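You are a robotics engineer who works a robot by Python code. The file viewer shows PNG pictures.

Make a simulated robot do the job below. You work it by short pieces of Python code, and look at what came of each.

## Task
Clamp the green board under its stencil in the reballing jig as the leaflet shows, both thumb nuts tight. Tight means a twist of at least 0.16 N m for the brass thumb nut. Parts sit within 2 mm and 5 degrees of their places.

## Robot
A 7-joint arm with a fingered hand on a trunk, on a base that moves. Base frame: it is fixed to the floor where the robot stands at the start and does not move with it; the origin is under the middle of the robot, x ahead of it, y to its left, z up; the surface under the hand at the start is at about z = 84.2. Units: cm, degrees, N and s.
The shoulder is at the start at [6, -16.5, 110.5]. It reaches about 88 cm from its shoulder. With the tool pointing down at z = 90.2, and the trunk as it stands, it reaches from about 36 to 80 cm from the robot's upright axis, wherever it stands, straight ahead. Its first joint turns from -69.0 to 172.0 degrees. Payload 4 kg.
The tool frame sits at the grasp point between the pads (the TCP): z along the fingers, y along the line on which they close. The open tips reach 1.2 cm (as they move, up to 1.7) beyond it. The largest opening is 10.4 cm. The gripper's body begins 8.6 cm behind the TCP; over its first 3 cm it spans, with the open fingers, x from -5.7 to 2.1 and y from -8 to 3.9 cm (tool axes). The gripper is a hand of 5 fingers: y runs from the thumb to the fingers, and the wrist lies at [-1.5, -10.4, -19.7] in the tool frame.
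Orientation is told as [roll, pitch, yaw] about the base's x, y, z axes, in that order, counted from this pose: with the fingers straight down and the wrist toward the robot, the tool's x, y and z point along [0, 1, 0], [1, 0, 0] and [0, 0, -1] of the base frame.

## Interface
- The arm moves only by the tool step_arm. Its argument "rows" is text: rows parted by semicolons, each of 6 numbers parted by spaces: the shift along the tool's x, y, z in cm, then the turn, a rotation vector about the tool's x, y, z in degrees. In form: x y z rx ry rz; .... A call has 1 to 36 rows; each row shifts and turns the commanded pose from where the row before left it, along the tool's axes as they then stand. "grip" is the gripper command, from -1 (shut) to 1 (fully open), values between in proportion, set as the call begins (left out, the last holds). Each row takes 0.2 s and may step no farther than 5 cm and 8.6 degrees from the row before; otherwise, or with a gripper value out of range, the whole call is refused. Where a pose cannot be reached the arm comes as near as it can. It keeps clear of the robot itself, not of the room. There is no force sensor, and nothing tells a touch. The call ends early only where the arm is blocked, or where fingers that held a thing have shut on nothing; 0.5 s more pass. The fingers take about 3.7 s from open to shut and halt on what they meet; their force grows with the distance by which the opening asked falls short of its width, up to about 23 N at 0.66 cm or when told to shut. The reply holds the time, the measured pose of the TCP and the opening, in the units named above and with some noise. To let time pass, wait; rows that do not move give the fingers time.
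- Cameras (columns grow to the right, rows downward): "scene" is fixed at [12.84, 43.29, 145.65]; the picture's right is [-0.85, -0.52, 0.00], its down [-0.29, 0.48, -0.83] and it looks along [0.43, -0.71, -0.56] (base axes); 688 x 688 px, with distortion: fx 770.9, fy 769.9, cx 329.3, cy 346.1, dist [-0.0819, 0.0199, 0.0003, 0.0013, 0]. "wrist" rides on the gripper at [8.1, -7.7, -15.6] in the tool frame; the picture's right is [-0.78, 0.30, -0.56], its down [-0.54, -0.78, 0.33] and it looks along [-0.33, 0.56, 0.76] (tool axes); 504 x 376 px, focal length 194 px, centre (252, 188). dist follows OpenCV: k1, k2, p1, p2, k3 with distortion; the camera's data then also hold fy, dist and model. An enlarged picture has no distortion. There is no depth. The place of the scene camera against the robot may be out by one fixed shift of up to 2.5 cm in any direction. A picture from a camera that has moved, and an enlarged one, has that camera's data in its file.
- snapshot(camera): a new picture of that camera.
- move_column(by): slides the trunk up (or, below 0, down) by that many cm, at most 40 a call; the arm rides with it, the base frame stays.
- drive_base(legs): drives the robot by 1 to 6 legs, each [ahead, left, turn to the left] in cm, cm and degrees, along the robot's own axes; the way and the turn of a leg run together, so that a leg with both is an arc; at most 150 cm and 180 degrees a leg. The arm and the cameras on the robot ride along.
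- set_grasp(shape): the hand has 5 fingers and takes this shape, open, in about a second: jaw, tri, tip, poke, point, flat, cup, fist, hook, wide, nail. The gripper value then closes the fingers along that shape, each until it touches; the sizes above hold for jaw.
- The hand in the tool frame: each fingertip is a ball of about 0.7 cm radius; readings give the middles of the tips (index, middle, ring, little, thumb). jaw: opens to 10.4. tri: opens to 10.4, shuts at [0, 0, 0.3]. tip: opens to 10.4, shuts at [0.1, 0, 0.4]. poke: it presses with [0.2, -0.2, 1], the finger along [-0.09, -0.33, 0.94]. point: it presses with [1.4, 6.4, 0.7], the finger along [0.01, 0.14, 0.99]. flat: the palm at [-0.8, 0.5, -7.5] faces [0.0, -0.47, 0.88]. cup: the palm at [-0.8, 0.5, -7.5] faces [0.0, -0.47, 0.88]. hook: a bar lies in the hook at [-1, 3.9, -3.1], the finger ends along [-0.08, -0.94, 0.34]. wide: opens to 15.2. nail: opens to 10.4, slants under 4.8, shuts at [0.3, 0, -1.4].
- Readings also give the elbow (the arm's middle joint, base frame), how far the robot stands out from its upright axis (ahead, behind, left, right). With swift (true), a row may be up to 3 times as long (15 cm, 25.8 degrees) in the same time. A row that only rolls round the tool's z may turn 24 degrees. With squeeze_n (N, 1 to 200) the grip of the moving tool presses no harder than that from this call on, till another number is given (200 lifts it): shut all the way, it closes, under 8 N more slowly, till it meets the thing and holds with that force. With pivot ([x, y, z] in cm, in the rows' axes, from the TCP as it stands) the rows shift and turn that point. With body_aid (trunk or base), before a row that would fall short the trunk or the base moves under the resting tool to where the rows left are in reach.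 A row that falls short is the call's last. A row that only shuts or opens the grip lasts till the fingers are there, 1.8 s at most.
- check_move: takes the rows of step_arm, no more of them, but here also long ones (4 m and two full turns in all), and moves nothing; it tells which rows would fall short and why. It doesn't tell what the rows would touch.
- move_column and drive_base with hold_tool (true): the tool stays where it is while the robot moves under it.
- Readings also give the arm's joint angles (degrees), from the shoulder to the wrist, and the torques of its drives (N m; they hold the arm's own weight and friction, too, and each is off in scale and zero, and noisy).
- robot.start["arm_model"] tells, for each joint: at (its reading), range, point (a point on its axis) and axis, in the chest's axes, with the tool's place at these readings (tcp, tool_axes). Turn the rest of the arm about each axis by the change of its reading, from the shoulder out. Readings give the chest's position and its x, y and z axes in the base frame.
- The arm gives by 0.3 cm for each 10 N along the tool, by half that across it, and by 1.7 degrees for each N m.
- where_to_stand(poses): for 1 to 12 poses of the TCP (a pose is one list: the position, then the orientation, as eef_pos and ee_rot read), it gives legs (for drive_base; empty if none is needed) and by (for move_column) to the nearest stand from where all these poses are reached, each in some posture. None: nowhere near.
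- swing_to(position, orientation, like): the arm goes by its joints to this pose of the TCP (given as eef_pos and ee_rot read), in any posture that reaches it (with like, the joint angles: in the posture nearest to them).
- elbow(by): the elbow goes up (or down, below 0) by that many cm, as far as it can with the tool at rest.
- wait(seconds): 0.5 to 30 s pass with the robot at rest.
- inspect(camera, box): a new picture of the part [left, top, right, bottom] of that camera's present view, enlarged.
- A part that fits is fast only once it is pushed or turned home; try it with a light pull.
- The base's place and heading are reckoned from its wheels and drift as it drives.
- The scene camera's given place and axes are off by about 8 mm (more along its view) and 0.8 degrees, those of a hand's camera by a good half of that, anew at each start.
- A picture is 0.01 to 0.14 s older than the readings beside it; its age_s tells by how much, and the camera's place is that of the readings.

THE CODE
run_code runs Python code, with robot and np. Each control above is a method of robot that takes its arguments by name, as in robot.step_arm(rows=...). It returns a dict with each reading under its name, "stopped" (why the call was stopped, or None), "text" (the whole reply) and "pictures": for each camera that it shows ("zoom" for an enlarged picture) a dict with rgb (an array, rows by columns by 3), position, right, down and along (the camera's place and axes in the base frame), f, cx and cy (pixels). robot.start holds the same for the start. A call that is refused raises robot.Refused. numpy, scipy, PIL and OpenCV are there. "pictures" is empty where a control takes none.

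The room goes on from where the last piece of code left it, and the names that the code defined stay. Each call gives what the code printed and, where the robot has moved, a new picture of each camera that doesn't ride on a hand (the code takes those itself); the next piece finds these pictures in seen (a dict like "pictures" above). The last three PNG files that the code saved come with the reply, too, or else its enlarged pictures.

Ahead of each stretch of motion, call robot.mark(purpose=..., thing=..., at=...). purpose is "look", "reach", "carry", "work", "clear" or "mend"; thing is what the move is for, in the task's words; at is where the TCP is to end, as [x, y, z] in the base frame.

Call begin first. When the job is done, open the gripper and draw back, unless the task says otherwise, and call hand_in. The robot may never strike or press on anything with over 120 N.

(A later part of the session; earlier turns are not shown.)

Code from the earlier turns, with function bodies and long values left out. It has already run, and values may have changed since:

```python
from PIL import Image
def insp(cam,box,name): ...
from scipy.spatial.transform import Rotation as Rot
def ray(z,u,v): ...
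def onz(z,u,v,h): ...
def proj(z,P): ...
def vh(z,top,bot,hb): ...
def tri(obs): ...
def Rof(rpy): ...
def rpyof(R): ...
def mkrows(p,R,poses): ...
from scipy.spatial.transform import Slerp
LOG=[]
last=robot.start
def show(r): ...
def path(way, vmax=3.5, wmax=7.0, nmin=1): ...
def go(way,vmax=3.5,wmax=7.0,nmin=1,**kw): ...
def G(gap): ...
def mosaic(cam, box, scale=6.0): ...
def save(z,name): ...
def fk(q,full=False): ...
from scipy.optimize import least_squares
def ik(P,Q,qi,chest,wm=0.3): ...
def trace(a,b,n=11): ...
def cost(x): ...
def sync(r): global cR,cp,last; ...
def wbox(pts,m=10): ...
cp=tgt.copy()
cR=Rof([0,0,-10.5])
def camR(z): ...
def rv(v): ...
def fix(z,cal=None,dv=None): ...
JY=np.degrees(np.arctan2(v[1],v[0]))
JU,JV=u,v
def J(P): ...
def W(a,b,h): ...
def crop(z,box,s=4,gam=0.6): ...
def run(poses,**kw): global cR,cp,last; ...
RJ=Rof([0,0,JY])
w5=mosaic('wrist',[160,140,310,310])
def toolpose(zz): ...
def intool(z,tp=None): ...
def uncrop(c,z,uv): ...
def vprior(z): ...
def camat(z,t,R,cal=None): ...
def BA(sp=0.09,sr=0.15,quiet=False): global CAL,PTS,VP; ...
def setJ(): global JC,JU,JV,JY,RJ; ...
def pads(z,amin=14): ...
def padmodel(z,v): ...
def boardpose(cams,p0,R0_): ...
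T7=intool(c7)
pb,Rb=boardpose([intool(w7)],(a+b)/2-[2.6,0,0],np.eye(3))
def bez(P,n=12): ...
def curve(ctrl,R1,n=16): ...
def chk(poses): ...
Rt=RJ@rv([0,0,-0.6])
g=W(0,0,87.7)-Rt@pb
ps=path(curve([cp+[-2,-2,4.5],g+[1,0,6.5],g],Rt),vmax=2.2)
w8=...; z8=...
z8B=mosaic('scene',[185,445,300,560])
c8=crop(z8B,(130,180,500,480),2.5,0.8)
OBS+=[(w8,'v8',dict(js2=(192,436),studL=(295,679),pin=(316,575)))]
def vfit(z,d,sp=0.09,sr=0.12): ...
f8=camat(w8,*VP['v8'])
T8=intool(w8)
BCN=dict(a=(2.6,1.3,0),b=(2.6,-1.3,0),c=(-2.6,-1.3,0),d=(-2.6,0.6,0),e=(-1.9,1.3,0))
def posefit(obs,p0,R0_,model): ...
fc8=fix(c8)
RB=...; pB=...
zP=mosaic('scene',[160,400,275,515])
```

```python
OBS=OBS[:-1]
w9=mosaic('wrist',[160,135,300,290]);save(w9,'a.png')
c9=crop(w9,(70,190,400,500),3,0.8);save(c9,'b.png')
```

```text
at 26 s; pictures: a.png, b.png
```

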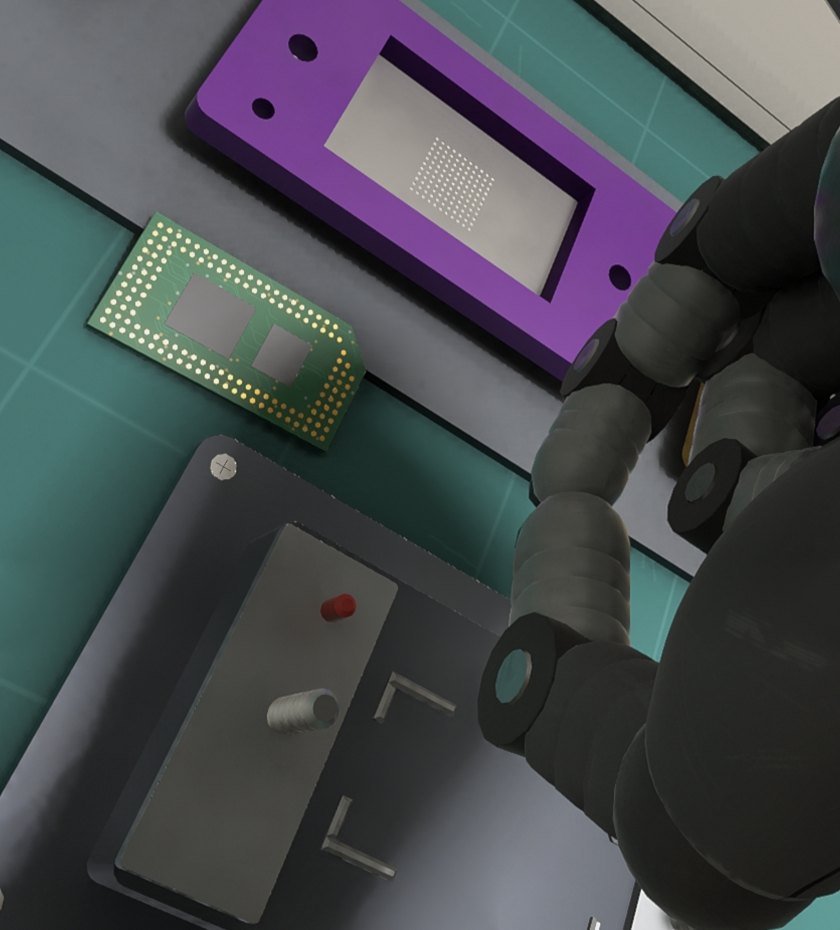

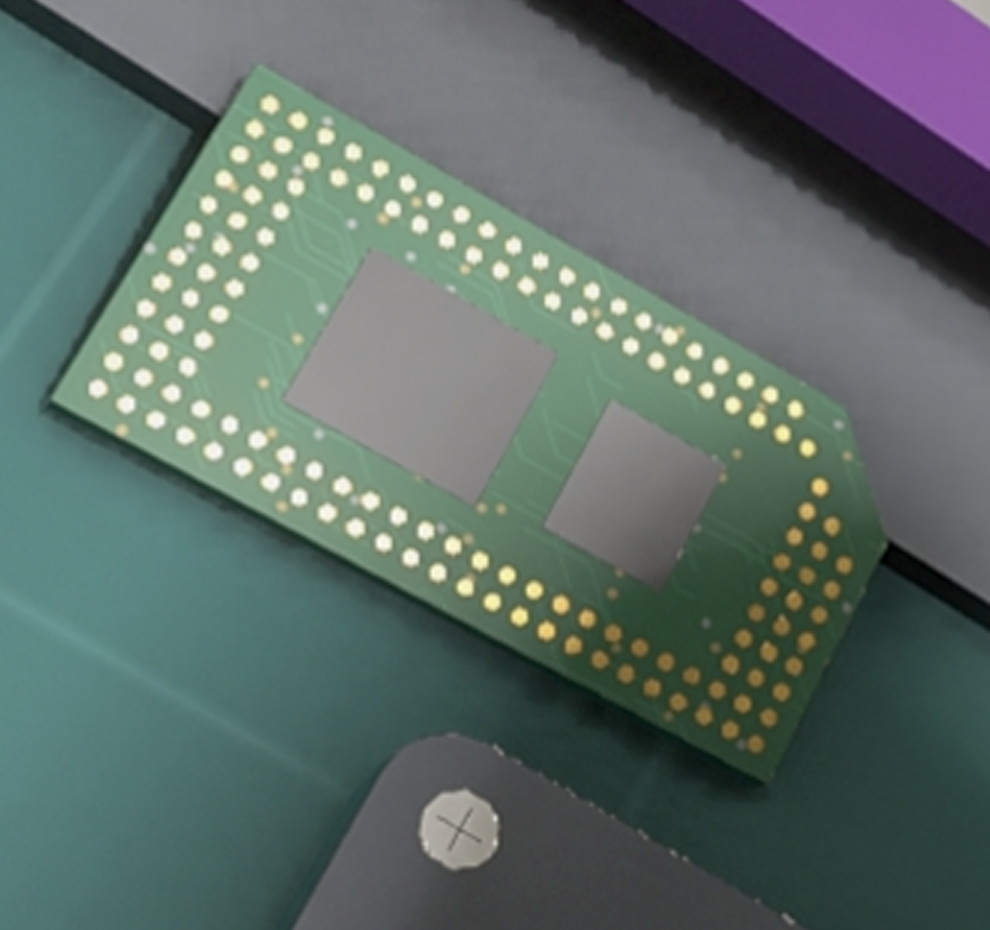

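```python
d9=dict(js2=(223,466),studL=(325,709),pin=(346,606),pl=(303,47),pp=(263,108),pr=(619,277))
OBS+=[(w9,'v9',d9)];VP['v9']=vfit(w9,d9)
pB,RB=posefit([(camat(c9,*VP['v9']),dict(a=(258,63),b=(52,398),c=(768,779),d=(887,541),e=(848,405)),3),(fc8,dict(a=(70,455),b=(325,674),c=(844,262),d=(665,113),e=(527,110)),2.5)],W(9,6.5,84.7),RJ,BCN)
print(pB,J(pB),Rot.from_matrix(RJ.T@RB).as_rotvec(degrees=True),{n:J(pB+RB@np.array(q)) for n,q in BCN.items()})
yawL=np.degrees(np.arctan2(RB[1,0],RB[0,0]));RL=Rof([0,0,yawL]);print(yawL)
robot.mark(purpose='mend',thing='green board',at=[float(pB[0]),float(pB[1]),85.5])
g=pB.copy();g[2]=88.5
ps=path(curve([cp+[1,1,0.8],g+[0,0,3.2],g],RL),vmax=2.5,wmax=8)
if chk(ps):
    r=robot.set_grasp(shape='tip')
    r=run(ps,grip=G(6.4));print(r['joint angles'],r['fingertips'],r['joint torques'])
    w10=mosaic('wrist',[120,130,310,330]);save(w10,'a.png')
    z10=mosaic('scene',[165,410,315,560]);save(z10,'b.png')
```

```text
vfit [-0.07 -0.01 -0.04 -0.08  0.09 -0.02] res [-0.3  0.7 -0.3 -0.4  0.5 -0.5 -0.3 -0.1 -0.2  0.1  0.7  0.5]
res [ 0.4  0.3 -0.   0.1  0.   1.7  0.3  0.5 -0.8  0.8  0.   0.1 -0.5 -0.2  0.1 -0.  -1.9 -0.5 -0.7 -0.4]
[51.98 -0.83 84.66] [ 7.82  6.56 84.66] [-9.96 -0.61 -2.39] {'a': array([10.48,  7.73, 84.84]), 'b': array([10.37,  5.18, 84.39]), 'c': array([ 5.17,  5.39, 84.47]), 'd': array([ 5.25,  7.26, 84.8 ]), 'e': array([ 5.98,  7.92, 84.91])}
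81.8193106151967
every row is in reach
t 30.9 pos [51.87, -0.92, 88.44] rot [0.2, -0.2, 81.9] gap 6.49 stop None | cmd [51.98 -0.83 88.5 ] [ 0.    0.   81.82]
[78.7, 37.5, -101.8, 92.3, 102.9, -39.6, -38.2] [[-0.04, 3.88, 0.35], [-0.89, -0.34, -4.76], [-2.52, -0.72, -5.62], [-3.61, -0.88, -6.09], [0.04, -3.95, 0.32]] [16.47, 0.95, 7.8, 0.8, 0.2, 0.6, 0.15]
at 31 s; pictures: scene, a.png, b.png
```

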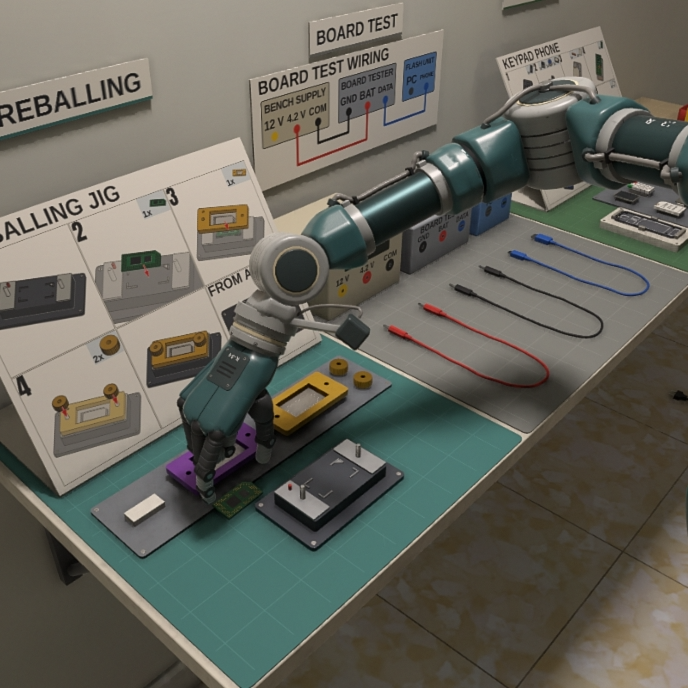

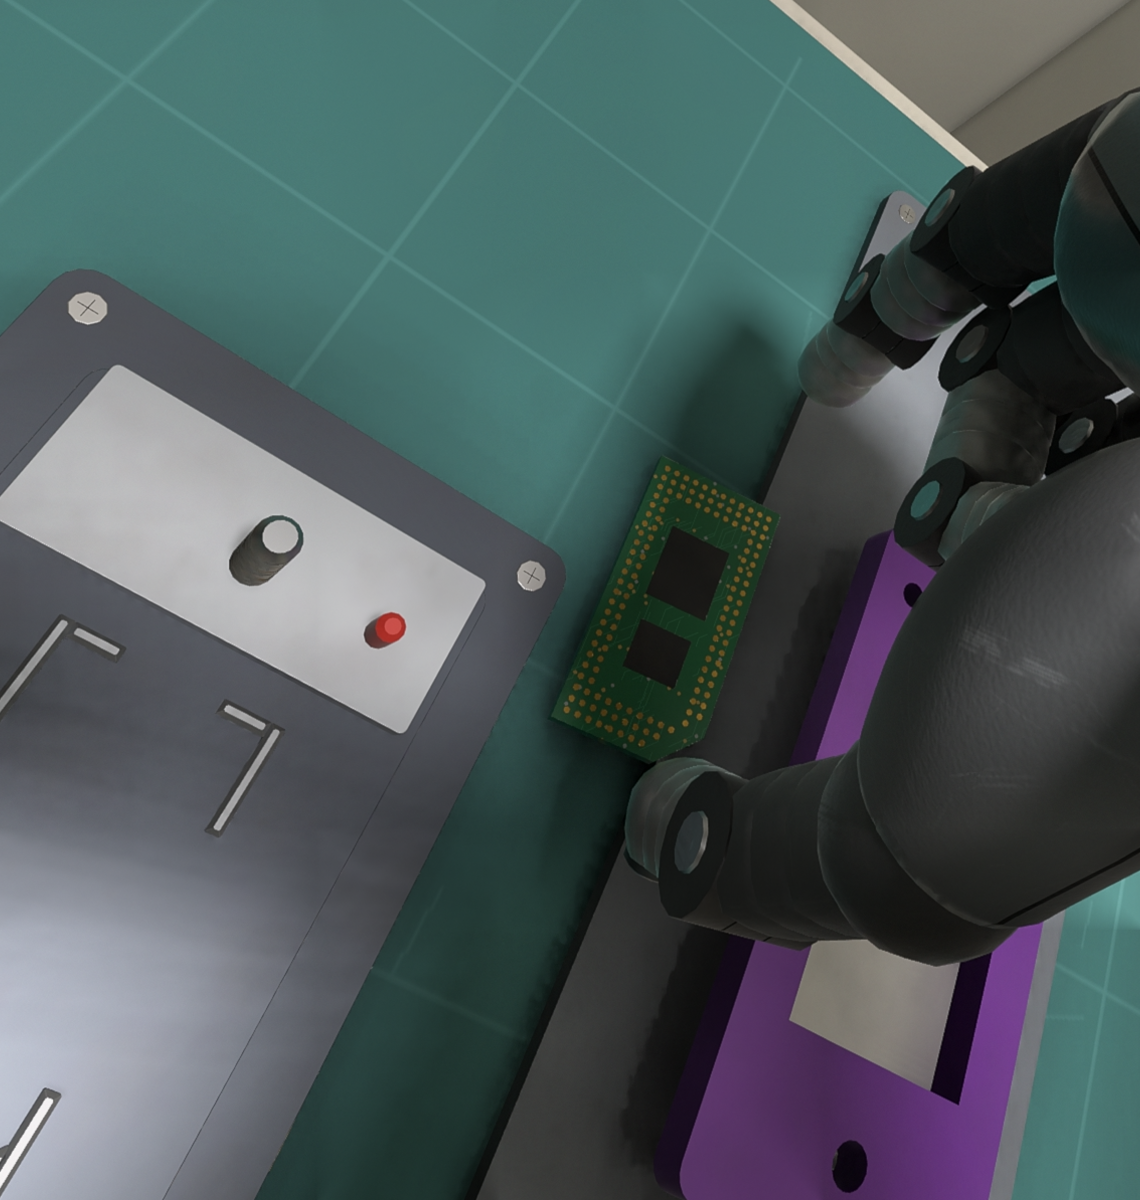

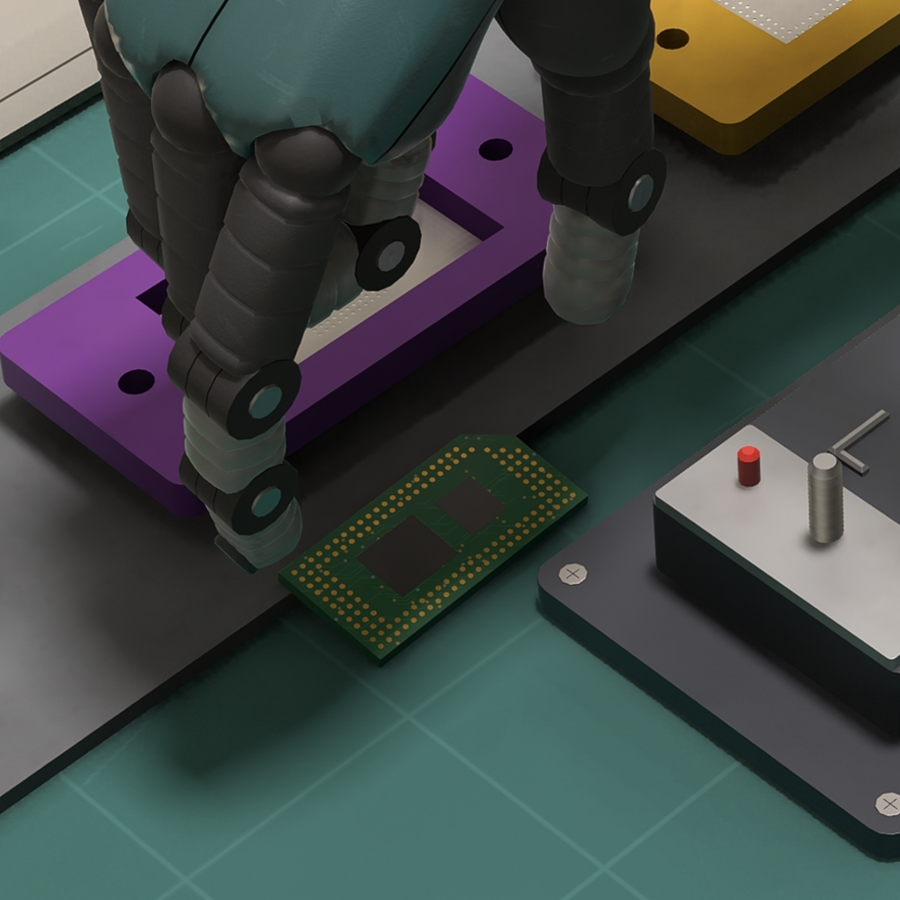

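```python
OBS+=[(w10,'v10',dict(js1=(87,307),js2=(531,575),studL=(281,535),pin=(393,626),ts1=(907,213),pr=(850,1166))),(z10,'v10',dict(js2=(572,574),pl=(136,381),pr=(495,149),hl=(673,39),studL=(824,461)))]
OBS[-1][2]['pp']=OBS[-1][2].pop('pl')
jb=J(pB);BA(quiet=True);setJ()
t,R=VP['v10'];print('true',t,rpyof(R),'cmd',cp,'mat',PTS['ts1'][2]-0.41)
MAT=PTS['ts1'][2]-0.41
g=W(jb[0],6.48,MAT+1.06)
r=go([(g-(t-cp)*0.5,Rof([0,0,JY+90.5]))],vmax=1.0)
w11=mosaic('wrist',[100,130,300,300]);save(w11,'a.png')
z11=mosaic('scene',[185,440,300,555]);save(z11,'b.png');print(r['fingertips'],r['joint torques'],g)
```

```text
cal [ 0.18  0.23  0.78  0.03 -0.24 -0.08 -0.09  0.54  1.88 -0.86  0.41 -0.81 -0.59  0.26] 
sd  [0.05 0.06 0.08 0.11 0.08 0.11 0.15 0.17 0.11 0.22 0.06 0.12 0.07 0.19]
v0 [ 0.01  0.02  0.06  0.05 -0.25 -0.01]
v1 [ 0.07 -0.01  0.08  0.09 -0.14  0.05]
v2 [ 0.1  -0.01 -0.12 -0.1   0.09  0.11]
v3 [-0.05  0.05  0.03 -0.05 -0.    0.11]
v4 [-0.   -0.07 -0.13 -0.15  0.   -0.01]
v5 [-0.05 -0.08 -0.02 -0.07  0.02  0.02]
v9 [-0.1   0.02  0.18  0.34  0.18 -0.34]
v10 [ 0.02  0.08 -0.09 -0.06 -0.05  0.09]
{'H_idx': [0.19, 2.54, -1.44], 'H_ij': [0.71, 4.27, -1.82], 'H_mj': [-0.28, 0.46, -3.06], 'H_na': [0.41, 2.27, -0.65], 'H_nb': [0.04, 2.26, -0.58], 'H_thb': [0.11, -2.65, -1.46], 'H_tj': [0.76, -4.88, -2.07], 'ba': [60.75, 8.46, 85.64], 'bb': [58.22, 8.91, 85.64], 'bc': [57.29, 3.81, 85.64], 'hl': [55.41, -13.07, 86.3], 'hp': [57.31, -13.4, 86.31], 'hr': [53.96, -21.76, 86.31], 'js1': [41.57, 0.09, 84.82], 'js2': [49.27, -1.3, 84.82], 'js3': [39.09, -13.48, 84.82], 'js4': [46.78, -14.9, 84.82], 'n1': [51.05, -25.94, 86.0], 'n2': [55.18, -26.68, 86.0], 'pin': [46.84, -3.41, 87.33], 'pl': [57.92, 0.17, 86.3], 'pp': [56.41, 0.54, 86.33], 'pr': [56.34, -8.5, 86.3], 'studL': [44.96, -3.06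, 88.37], 'studR': [43.38, -11.73, 88.37], 'ts1': [55.5, 10.24, 84.64], 'ts2': [63.75, 8.72, 84.65], 'ts3': [48.59, -27.97, 84.65], 'ts4': [56.87, -29.53, 84.65]}
true [51.87 -0.83 88.34] [ 0.05 -0.16 82.  ] cmd [51.98 -0.83 88.5 ] mat 84.2345128471001
t 32.1 pos [51.94, -0.79, 85.46] rot [0.1, -0.1, 80.3] gap 6.49 stop None | cmd [52.01 -0.87 85.37] [ 0.    0.   80.14]
[[-0.04, 3.88, 0.35], [-0.89, -0.34, -4.76], [-2.52, -0.72, -5.62], [-3.61, -0.88, -6.09], [0.04, -3.95, 0.32]] [15.82, 1.27, 6.92, 0.65, 0.22, 0.51, 0.05] [51.95 -0.87 85.29]
at 32 s; pictures: scene, a.png, b.png
```

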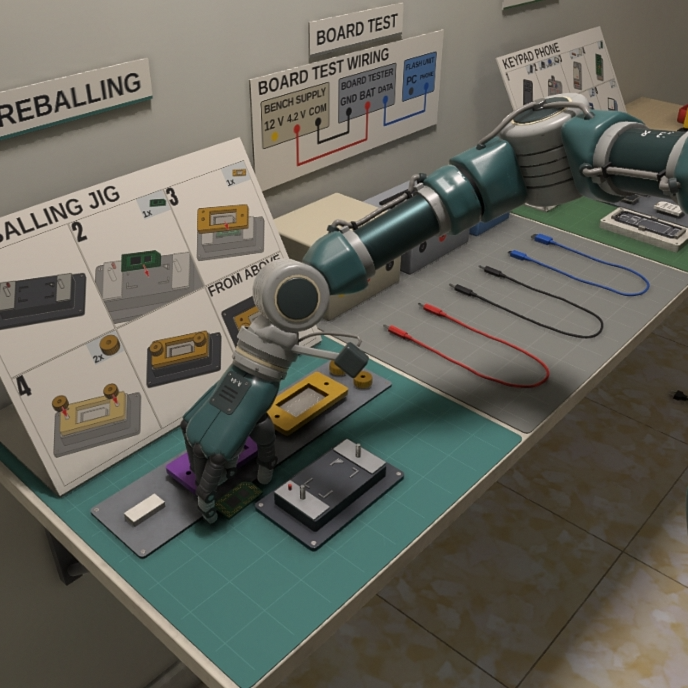

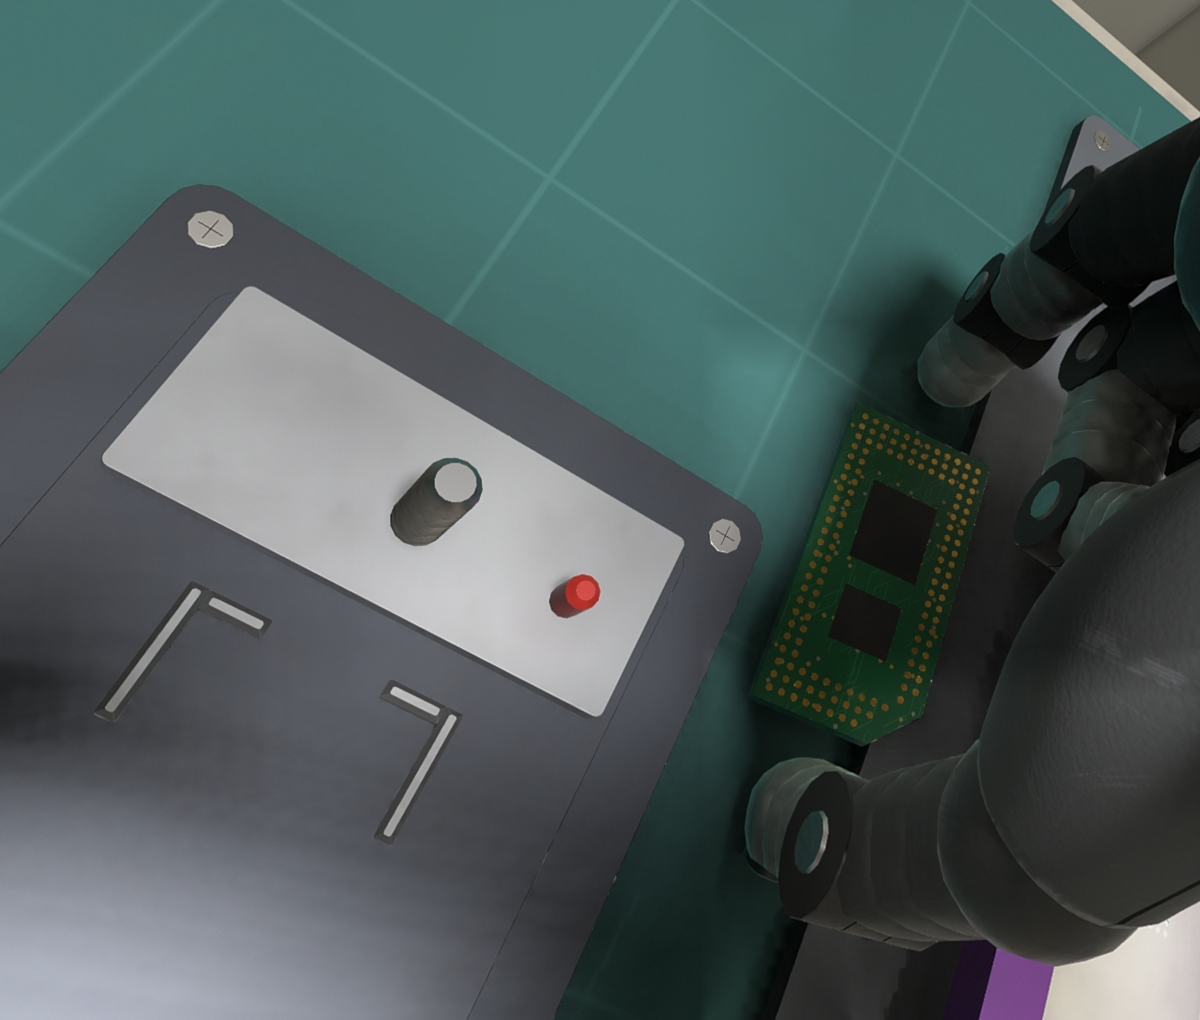

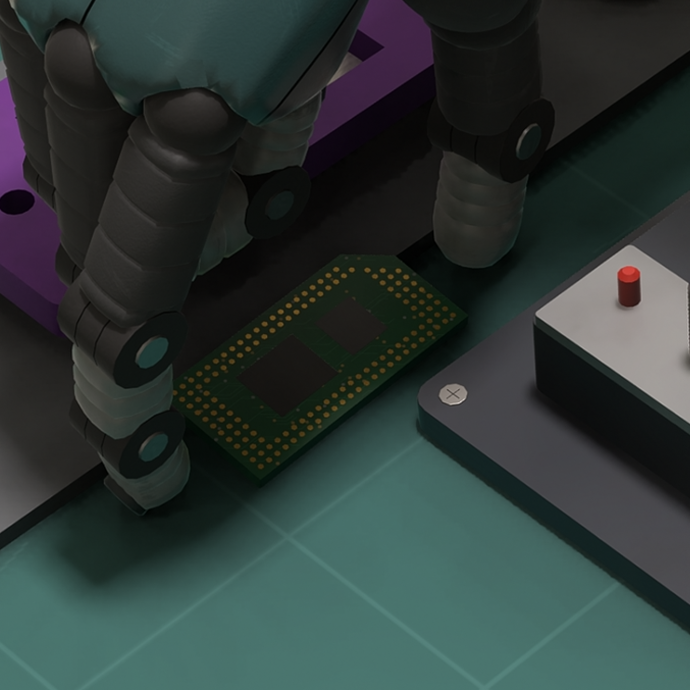

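```python
OBS[-1][2]['pl']=OBS[-1][2].pop('pp')
OBS+=[(w11,'v11',dict(js1=(210,229),js2=(725,536),studL=(455,482),pin=(585,590),ts1=(1102,140)))]
BA(quiet=False);setJ();MAT=PTS['ts1'][2]-0.41
t,R=VP['v11'];print('true',t,rpyof(R),'cmd',cp,'mat',MAT,'tips',[J(t+R@np.array(last['fingertips'][i])) for i in(0,4)])
f11=camat(w11,*VP['v11']);s11=fix(z11)
print('idx',J(tri([(f11,(955,370)),(s11,(150,472))])[0]),'thumb',J(tri([(f11,(802,818)),(s11,(475,228))])[0]))
```

```text
v0 wrist rms 0.39 {}
v0 wrist rms 0.27 {}
v0 wrist rms 0.76 {'bb': [-0.8, 1.9]}
v1 wrist rms 0.49 {'studL': [-0.2, 1.5]}
v1 wrist rms 0.37 {}
v1 wrist rms 0.47 {}
v2 wrist rms 0.44 {}
v2 wrist rms 0.45 {}
v2 wrist rms 0.34 {}
v3 wrist rms 0.52 {}
v4 wrist rms 0.27 {}
s scene rms 0.35 {}
s scene rms 0.27 {}
s scene rms 0.25 {}
v4 scene rms 0.38 {}
v5 wrist rms 0.35 {}
v5 scene rms 0.37 {}
v1 scene rms 0.92 {'H_thb': [-2.1, 0.9], 'H_tj': [1.8, 0.0]}
v4 scene rms 0.44 {}
v4 wrist rms 1.10 {'H_idx': [-1.9, 0.5], 'H_thb': [0.6, 2.0], 'H_ij': [0.6, -1.6]}
v5 scene rms 1.04 {'H_ij': [1.1, 1.7]}
v9 wrist rms 0.37 {}
v10 wrist rms 0.37 {}
v10 scene rms 0.31 {}
v11 wrist rms 0.25 {}
cal [ 0.18  0.27  0.88  0.05 -0.32  0.01 -0.15  0.43  1.39 -0.85  0.09 -0.73 -0.52  0.05] 
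sd  [0.05 0.05 0.08 0.1  0.08 0.11 0.14 0.17 0.11 0.21 0.06 0.12 0.07 0.19]
v0 [ 0.01  0.04  0.05  0.07 -0.11 -0.08]
v1 [ 0.07 -0.    0.11  0.14  0.02  0.  ]
v2 [ 0.05 -0.03 -0.06  0.06  0.04  0.11]
v3 [-0.08  0.01 -0.01 -0.02  0.04  0.  ]
v4 [ 0.02 -0.03 -0.03 -0.03  0.02 -0.03]
v5 [-0.03 -0.01  0.07 -0.04 -0.03  0.04]
v9 [-0.05 -0.02 -0.01 -0.1   0.1  -0.03]
v10 [-0.01  0.09 -0.03  0.03 -0.08  0.01]
v11 [ 0.03 -0.06 -0.08  0.02  0.06 -0.  ]
{'H_idx': [0.2, 2.51, -1.45], 'H_ij': [0.75, 4.2, -1.86], 'H_mj': [-0.2, 0.36, -3.14], 'H_na': [0.44, 2.22, -0.69], 'H_nb': [0.08, 2.22, -0.62], 'H_thb': [0.13, -2.67, -1.48], 'H_tj': [0.78, -4.89, -2.1], 'ba': [60.79, 8.49, 85.61], 'bb': [58.25, 8.94, 85.61], 'bc': [57.31, 3.84, 85.61], 'hl': [55.41, -13.07, 86.21], 'hp': [57.3, -13.39, 86.21], 'hr': [53.93, -21.75, 86.21], 'js1': [41.56, 0.13, 84.81], 'js2': [49.24, -1.28, 84.81], 'js3': [39.06, -13.44, 84.81], 'js4': [46.74, -14.85, 84.81], 'n1': [50.99, -25.9, 85.93], 'n2': [55.12, -26.64, 85.93], 'pin': [46.82, -3.38, 87.34], 'pl': [57.95, 0.17, 86.21], 'pp': [56.07, 0.51, 86.21], 'pr': [56.35, -8.49, 86.21], 'studL': [44.95, -3.04, 88.37], 'studR': [43.36, -11.69, 88.37], 'ts1': [55.53, 10.27, 84.62], 'ts2': [63.81, 8.75, 84.62], 'ts3': [48.5, -27.89, 84.62], 'ts4': [56.76, -29.43, 84.62]}
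true [51.94 -0.87 85.35] [ 0.18 -0.12 80.42] cmd [52.01 -0.87 85.37] mat 84.20761428734588 tips [array([11.69,  6.45, 85.  ]), array([ 3.86,  6.5 , 85.02])]
idx [11.77  6.43 84.83] thumb [ 3.85  6.57 84.96]
at 32 s; pictures: none, as the robot has not moved
```

```python
r=run([(cp+[0,0,-0.08],cR)]*4,grip=-1,squeeze_n=7);print(r['fingertips'],r['joint torques'])
z12=mosaic('scene',[185,440,300,555]);save(z12,'a.png')
if 4.3<r['finger_gap']<5.5:
    r=run([(cp+[0,0,h],cR) for h in (0.3,0.9,1.6)]);print(r['fingertips'])
w12=mosaic('wrist',[195,175,290,290]);c12=crop(w12,(0,0,570,690),1.5,0.7);save(c12,'b.png')
z12=mosaic('scene',[185,440,300,555]);save(z12,'c.png')
```

```text
t 34.6 pos [51.76, -0.66, 85.69] rot [0.0, -0.2, 80.3] gap 3.73 stop None | cmd [52.01 -0.87 85.29] [ 0.    0.   80.14]
[[-0.02, 2.4, 0.4], [-0.88, -0.25, -5.62], [-2.56, -0.55, -6.23], [-3.7, -0.55, -6.72], [-0.04, -2.62, 0.28]] [14.42, 1.38, 4.4, -0.4, -0.41, -0.02, 0.0]
at 35 s; pictures: scene, a.png, b.png, c.png
```

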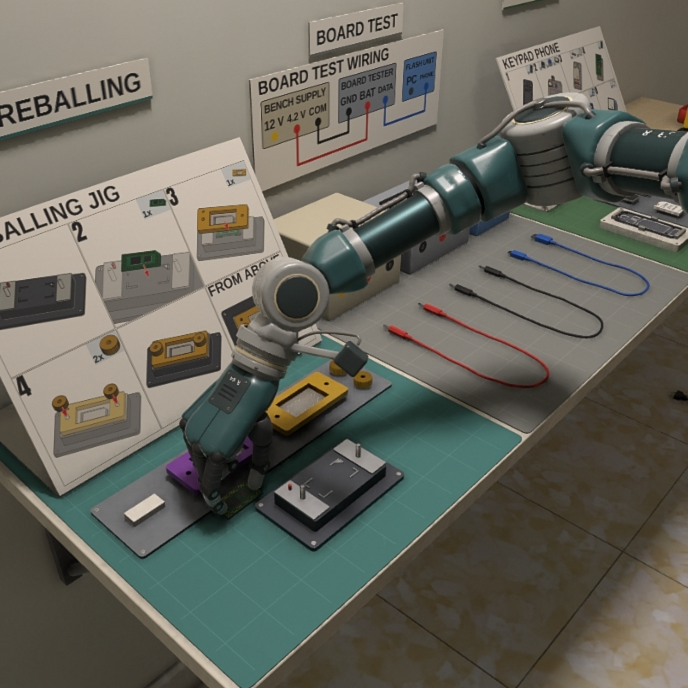

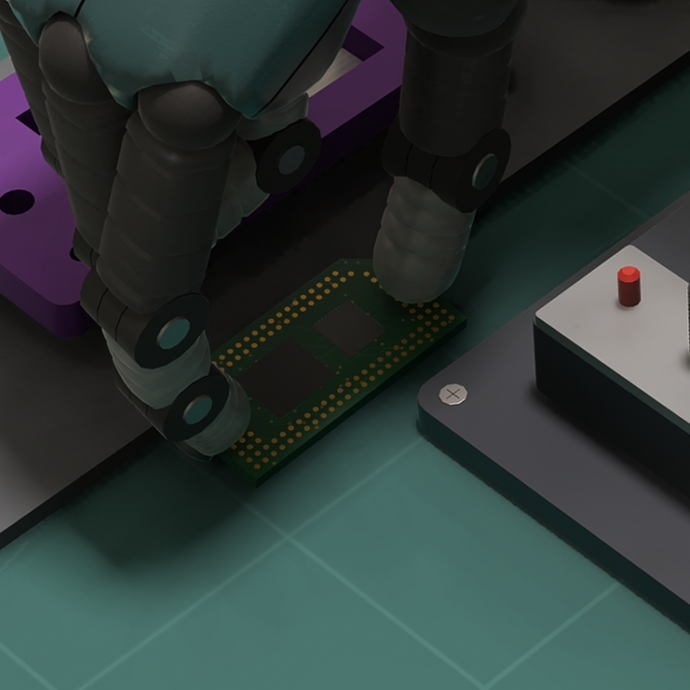

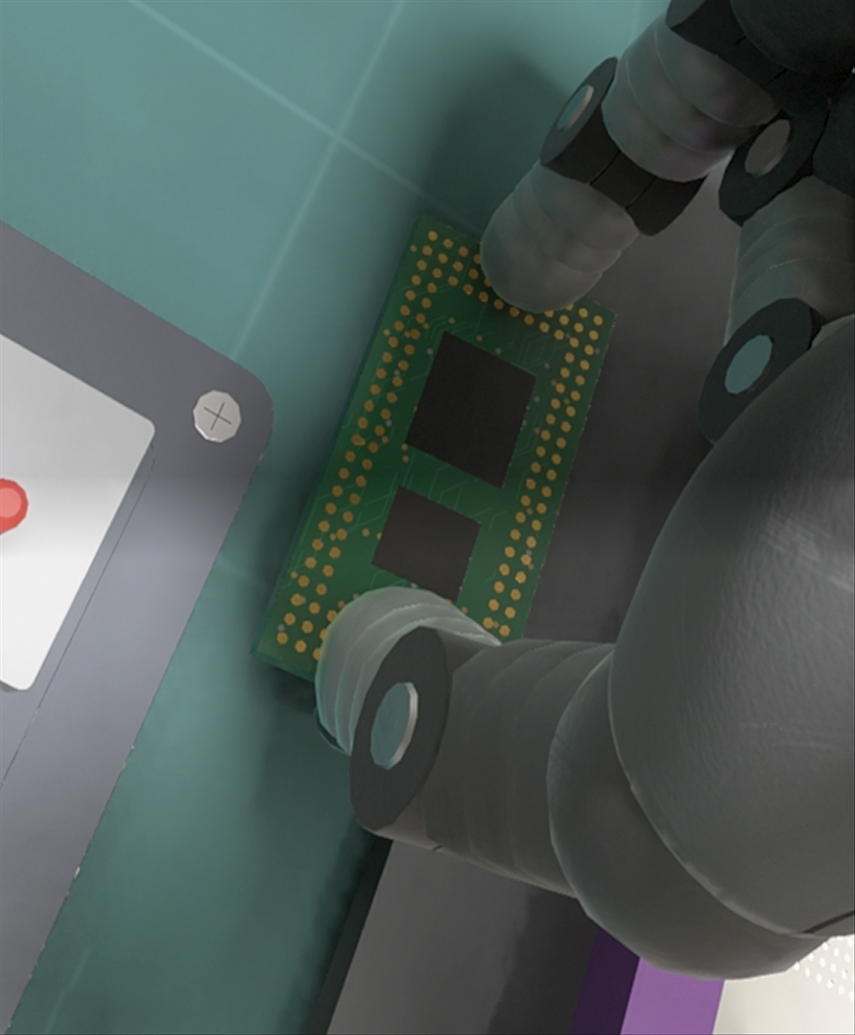

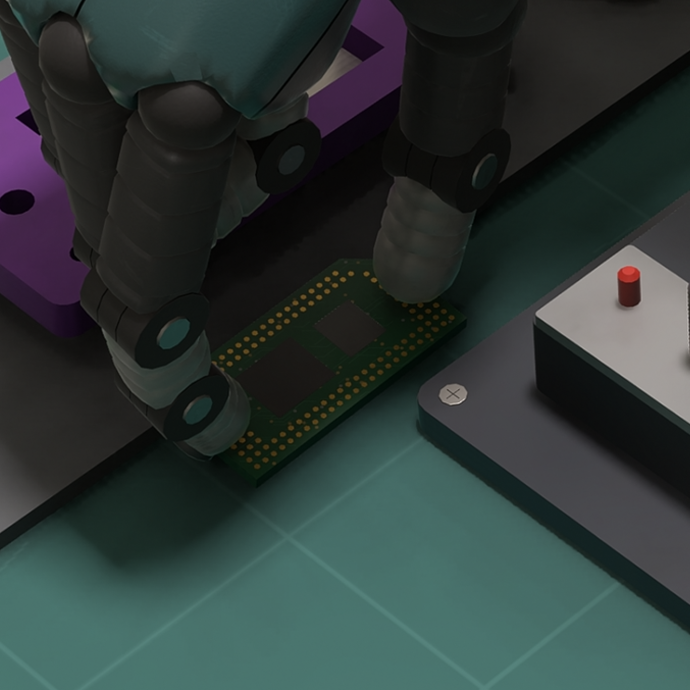

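```python
s12=fix(z12)
p1,R1=posefit([(s12,dict(b=(257,477),c=(467,320),e=(340,259)),1),(fix(c8),dict(a=(70,455)),10)],pB,RB,BCN)
print(J(p1),Rot.from_matrix(RJ.T@R1).as_rotvec(degrees=True))
print(J(onz(s12,257,477,84.44)),J(onz(s12,467,320,84.44)),J(onz(s12,340,259,84.92)),'before',J(onz(s12,260,477,84.44)),J(onz(s12,468,314,84.44)),J(onz(s12,342,255,84.92)))
fc8=fix(c8);print('tray edge',J(onz(fc8,100,505,84.61)),J(onz(fc8,835,0,84.61)),J(onz(fc8,0,580,84.61)),vh(fc8,(0,618),(0,580),84.61))
print(robot.check_move(rows='0 0 0 0 0 0')['text'])
```

```text
res [ 0.1  0.1 -0.1 -0.1  0.1  0.1 -0.3 -0.3]
[ 7.77  6.64 84.54] [-8.63  1.22 -1.95]
[10.36  5.23 84.44] [ 5.23  5.33 84.44] [ 6.06  7.81 84.92] before [10.32  5.19 84.44] [ 5.12  5.43 84.44] [ 5.97  7.86 84.92]
tray edge [10.49  7.4  84.61] [ 3.42  7.34 84.61] [11.43  7.37 84.61] (array([53.47,  2.54, 84.61]), np.float64(-0.3724321997784159))
every row is in reach
fingertips at the last pose, as now bent (base frame): [[52.2, 1.5, 84.8], [52.7, -1.3, 90.8], [54.2, -1.9, 91.5], [55.4, -2.1, 92.0], [51.4, -3.4, 84.9]]
at 35 s; pictures: scene
```

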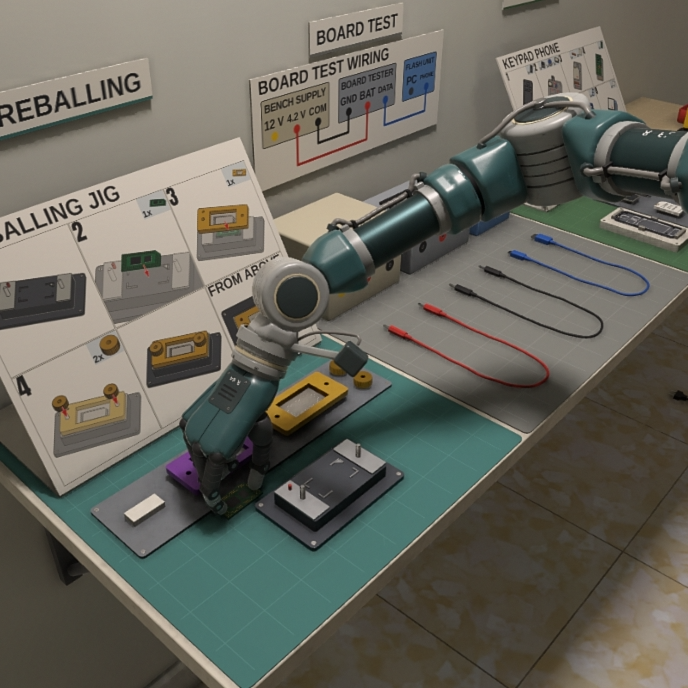

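```python
e=cp+JV*1.0+[0,0,0.45]
robot.mark(purpose='mend',thing='green board',at=e.tolist())
r=run([(cp+[0,0,0.25],cR)]+[(cp+JV*s+[0,0,0.27+0.16*s],cR) for s in (0.1,0.3,0.55,0.8,1.0)],grip=G(4.0));print(r['fingertips'],r['joint torques'])
z13=mosaic('scene',[180,435,295,550]);save(crop(z13,(50,150,550,550),2,0.65),'a.png')
w13=mosaic('wrist',[160,175,290,290]);save(crop(w13,(0,0,780,690),1.4,0.7),'b.png')
```

```text
t 36.3 pos [52.4, -0.99, 85.58] rot [0.3, 0.0, 80.2] gap 4.27 stop None | cmd [52.99 -1.05 85.72] [ 0.    0.   80.14]
[[0.02, 2.8, 0.42], [-0.94, -0.34, -4.68], [-2.45, -0.63, -5.51], [-3.64, -0.79, -6.15], [0.25, -2.83, 0.33]] [18.99, 3.04, 8.43, -1.61, -0.74, 1.25, -0.12]
at 36 s; pictures: scene, a.png, b.png
```

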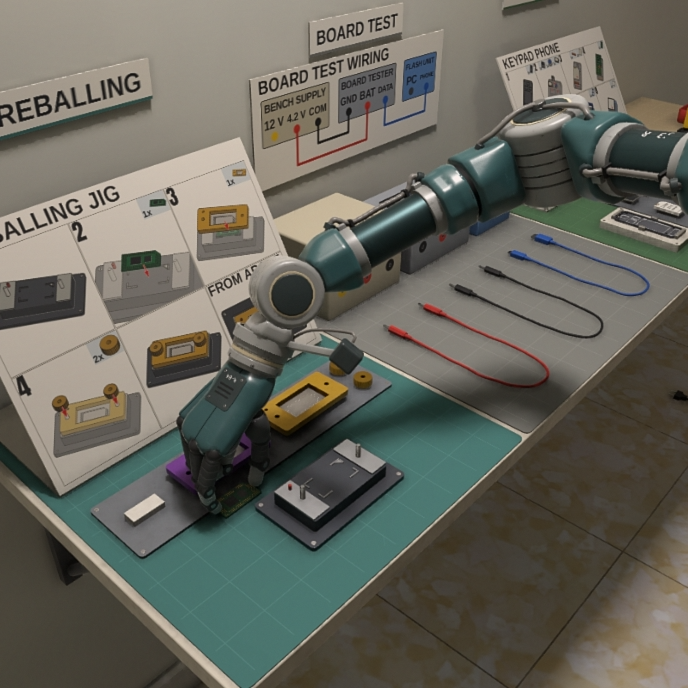

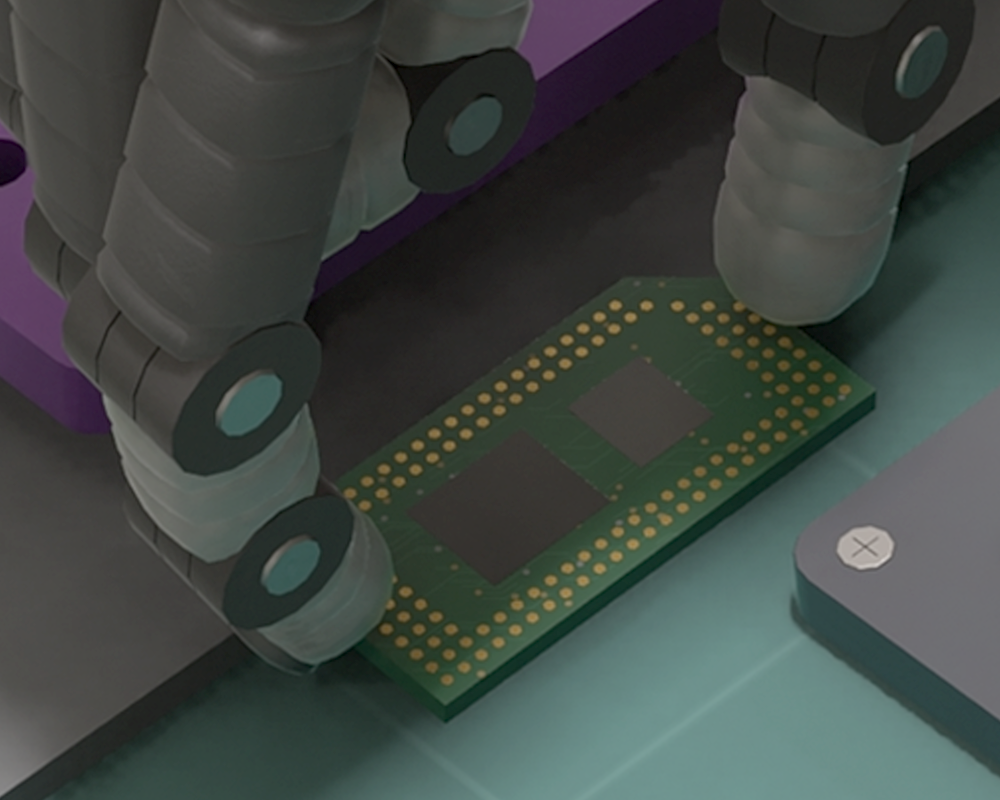

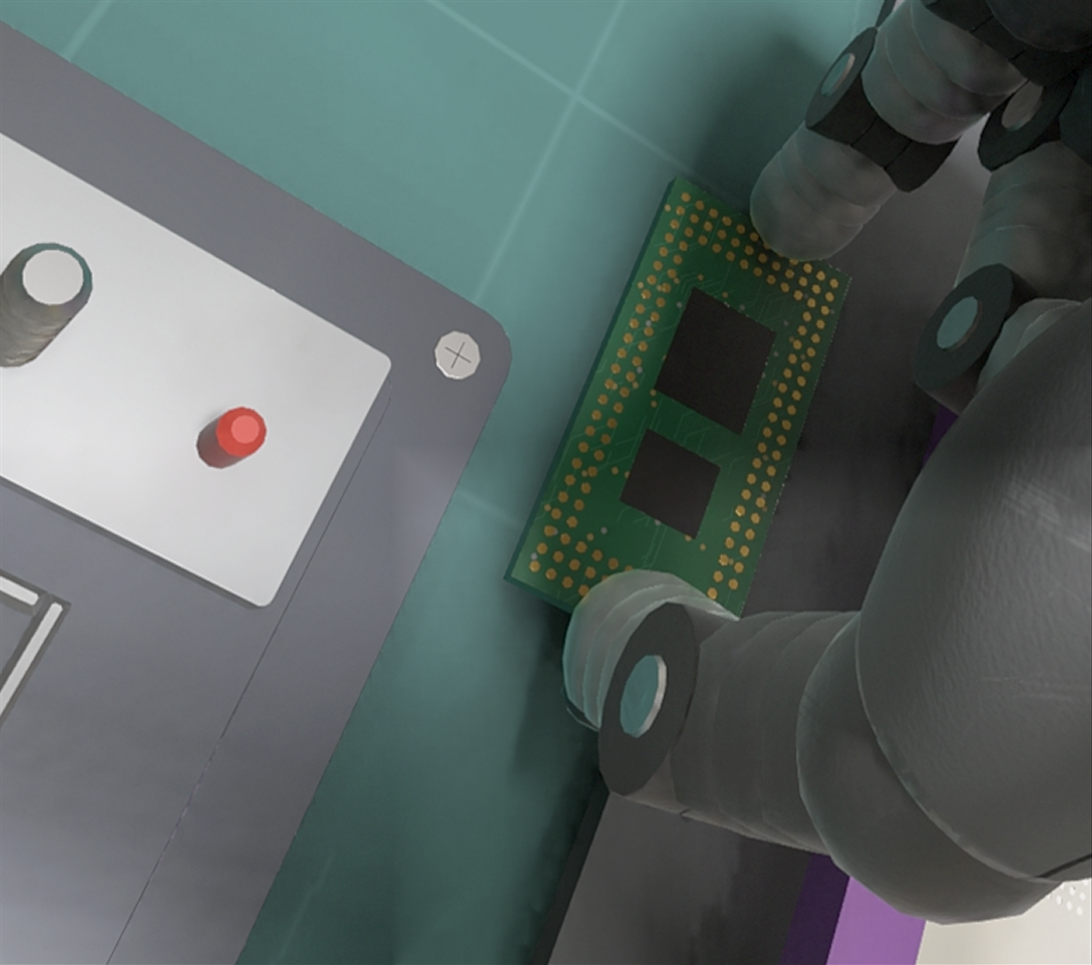

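```python
def wrench(r,tau0):
    p,Q,pts,axs=fk(r['joint angles'],True);Jv=np.cross(axs,(p-pts)/100)
    d=np.array(r['joint torques'])-np.array(tau0);w=1/np.array([0.8,0.8,0.6,0.5,0.15,0.15,0.08])
    F=np.linalg.lstsq(Jv*w[:,None],d*w,rcond=None)[0];return F,d-Jv@F
tau11=[15.82, 1.27, 6.92, 0.65, 0.22, 0.51, 0.05]
for k in(-2,-1):
    F,e=wrench(LOG[k][2],tau11);print('force on world u,v,z',F@JU,F@JV,F[2],e)
cz=crop(z13,(50,150,550,550),2,0.65);cw=crop(w13,(0,0,780,690),1.4,0.7)
VP['v13']=vfit(cw,dict(js2=(458,355),studL=(53,277),pin=(245,428)));t,R=VP['v13']
print(t,rpyof(R),'tips',[J(t+R@np.array(last['fingertips'][i])) for i in(0,4)])
p1,R1=posefit([(fix(cz),dict(b=(445,706),c=(875,391),e=(623,276)),2),(camat(cw,t,R),dict(a=(852,277),b=(675,177),c=(512,576)),1.4)],pB,RB,BCN)
print(J(p1),Rot.from_matrix(RJ.T@R1).as_rotvec(degrees=True),{n:J(p1+R1@np.array(q)) for n,q in BCN.items()})
print('idx',J(tri([(camat(cw,t,R),(803,208)),(fix(cz),(315,585))])[0]),'thumb',J(tri([(camat(cw,t,R),(645,650)),(fix(cz),(803,240))])[0]))
```

```text
force on world u,v,z -1.208863733829221 0.9396956237008783 -5.463354283727562 [ 0.83 -0.94 -0.26  0.11 -0.13 -0.05  0.05]
force on world u,v,z -1.115949604540304 6.044687588926179 1.3819363351886111 [ 0.3  -0.25 -0.07  0.32 -0.13 -0.01  0.04]
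vfit [ 0.05  0.02 -0.03 -0.02  0.09 -0.07] res [-0.1 -0.3  0.7 -0.6 -0.7  0.9]
[52.47 -0.94 85.58] [ 0.31  0.09 80.18] tips [array([10.63,  6.95, 85.16]), array([ 5.  ,  6.79, 85.26])]
res [ 0.1  0.2 -0.3 -0.1  0.1 -0.2 -0.5 -0.3  0.7  0.  -0.3  0.2]
[ 7.88  6.82 84.55] [-5.89  0.03 -0.75] {'a': array([10.49,  8.08, 84.69]), 'b': array([10.46,  5.5 , 84.42]), 'c': array([ 5.26,  5.56, 84.42]), 'd': array([ 5.29,  7.45, 84.61]), 'e': array([ 6.  ,  8.14, 84.69])}
idx [10.68  6.92 85.09] thumb [ 4.96  6.84 85.3 ]
at 36 s; pictures: none, as the robot has not moved
```

```python
c0=cp.copy()
r=run([(c0-JV*a+JU*0.05+[0,0,h],cR) for a,h in ((0.35,0.05),(0.6,0.12),(0.85,0.1),(1.0,-0.1),(1.02,-0.3),(1.02,-0.42))],grip=G(5.7));print(r['fingertips'],r['joint torques'])
z14=mosaic('scene',[180,435,295,550]);cz=crop(z14,(50,150,550,550),2,0.65);save(cz,'a.png')
w14=mosaic('wrist',[160,175,290,290]);cw=crop(w14,(0,0,780,690),1.4,0.7);save(cw,'b.png')
```

```text
t 37.9 pos [51.82, -0.74, 85.4] rot [-0.2, -0.1, 80.0] gap 5.65 stop None | cmd [52.   -0.81 85.3 ] [ 0.    0.   80.14]
[[0.02, 3.48, 0.35], [-0.94, -0.34, -4.68], [-2.45, -0.63, -5.51], [-3.64, -0.79, -6.15], [-0.05, -3.6, 0.28]] [14.8, 1.36, 6.1, 1.1, 0.03, 0.29, 0.07]
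at 38 s; pictures: scene, a.png, b.png
```

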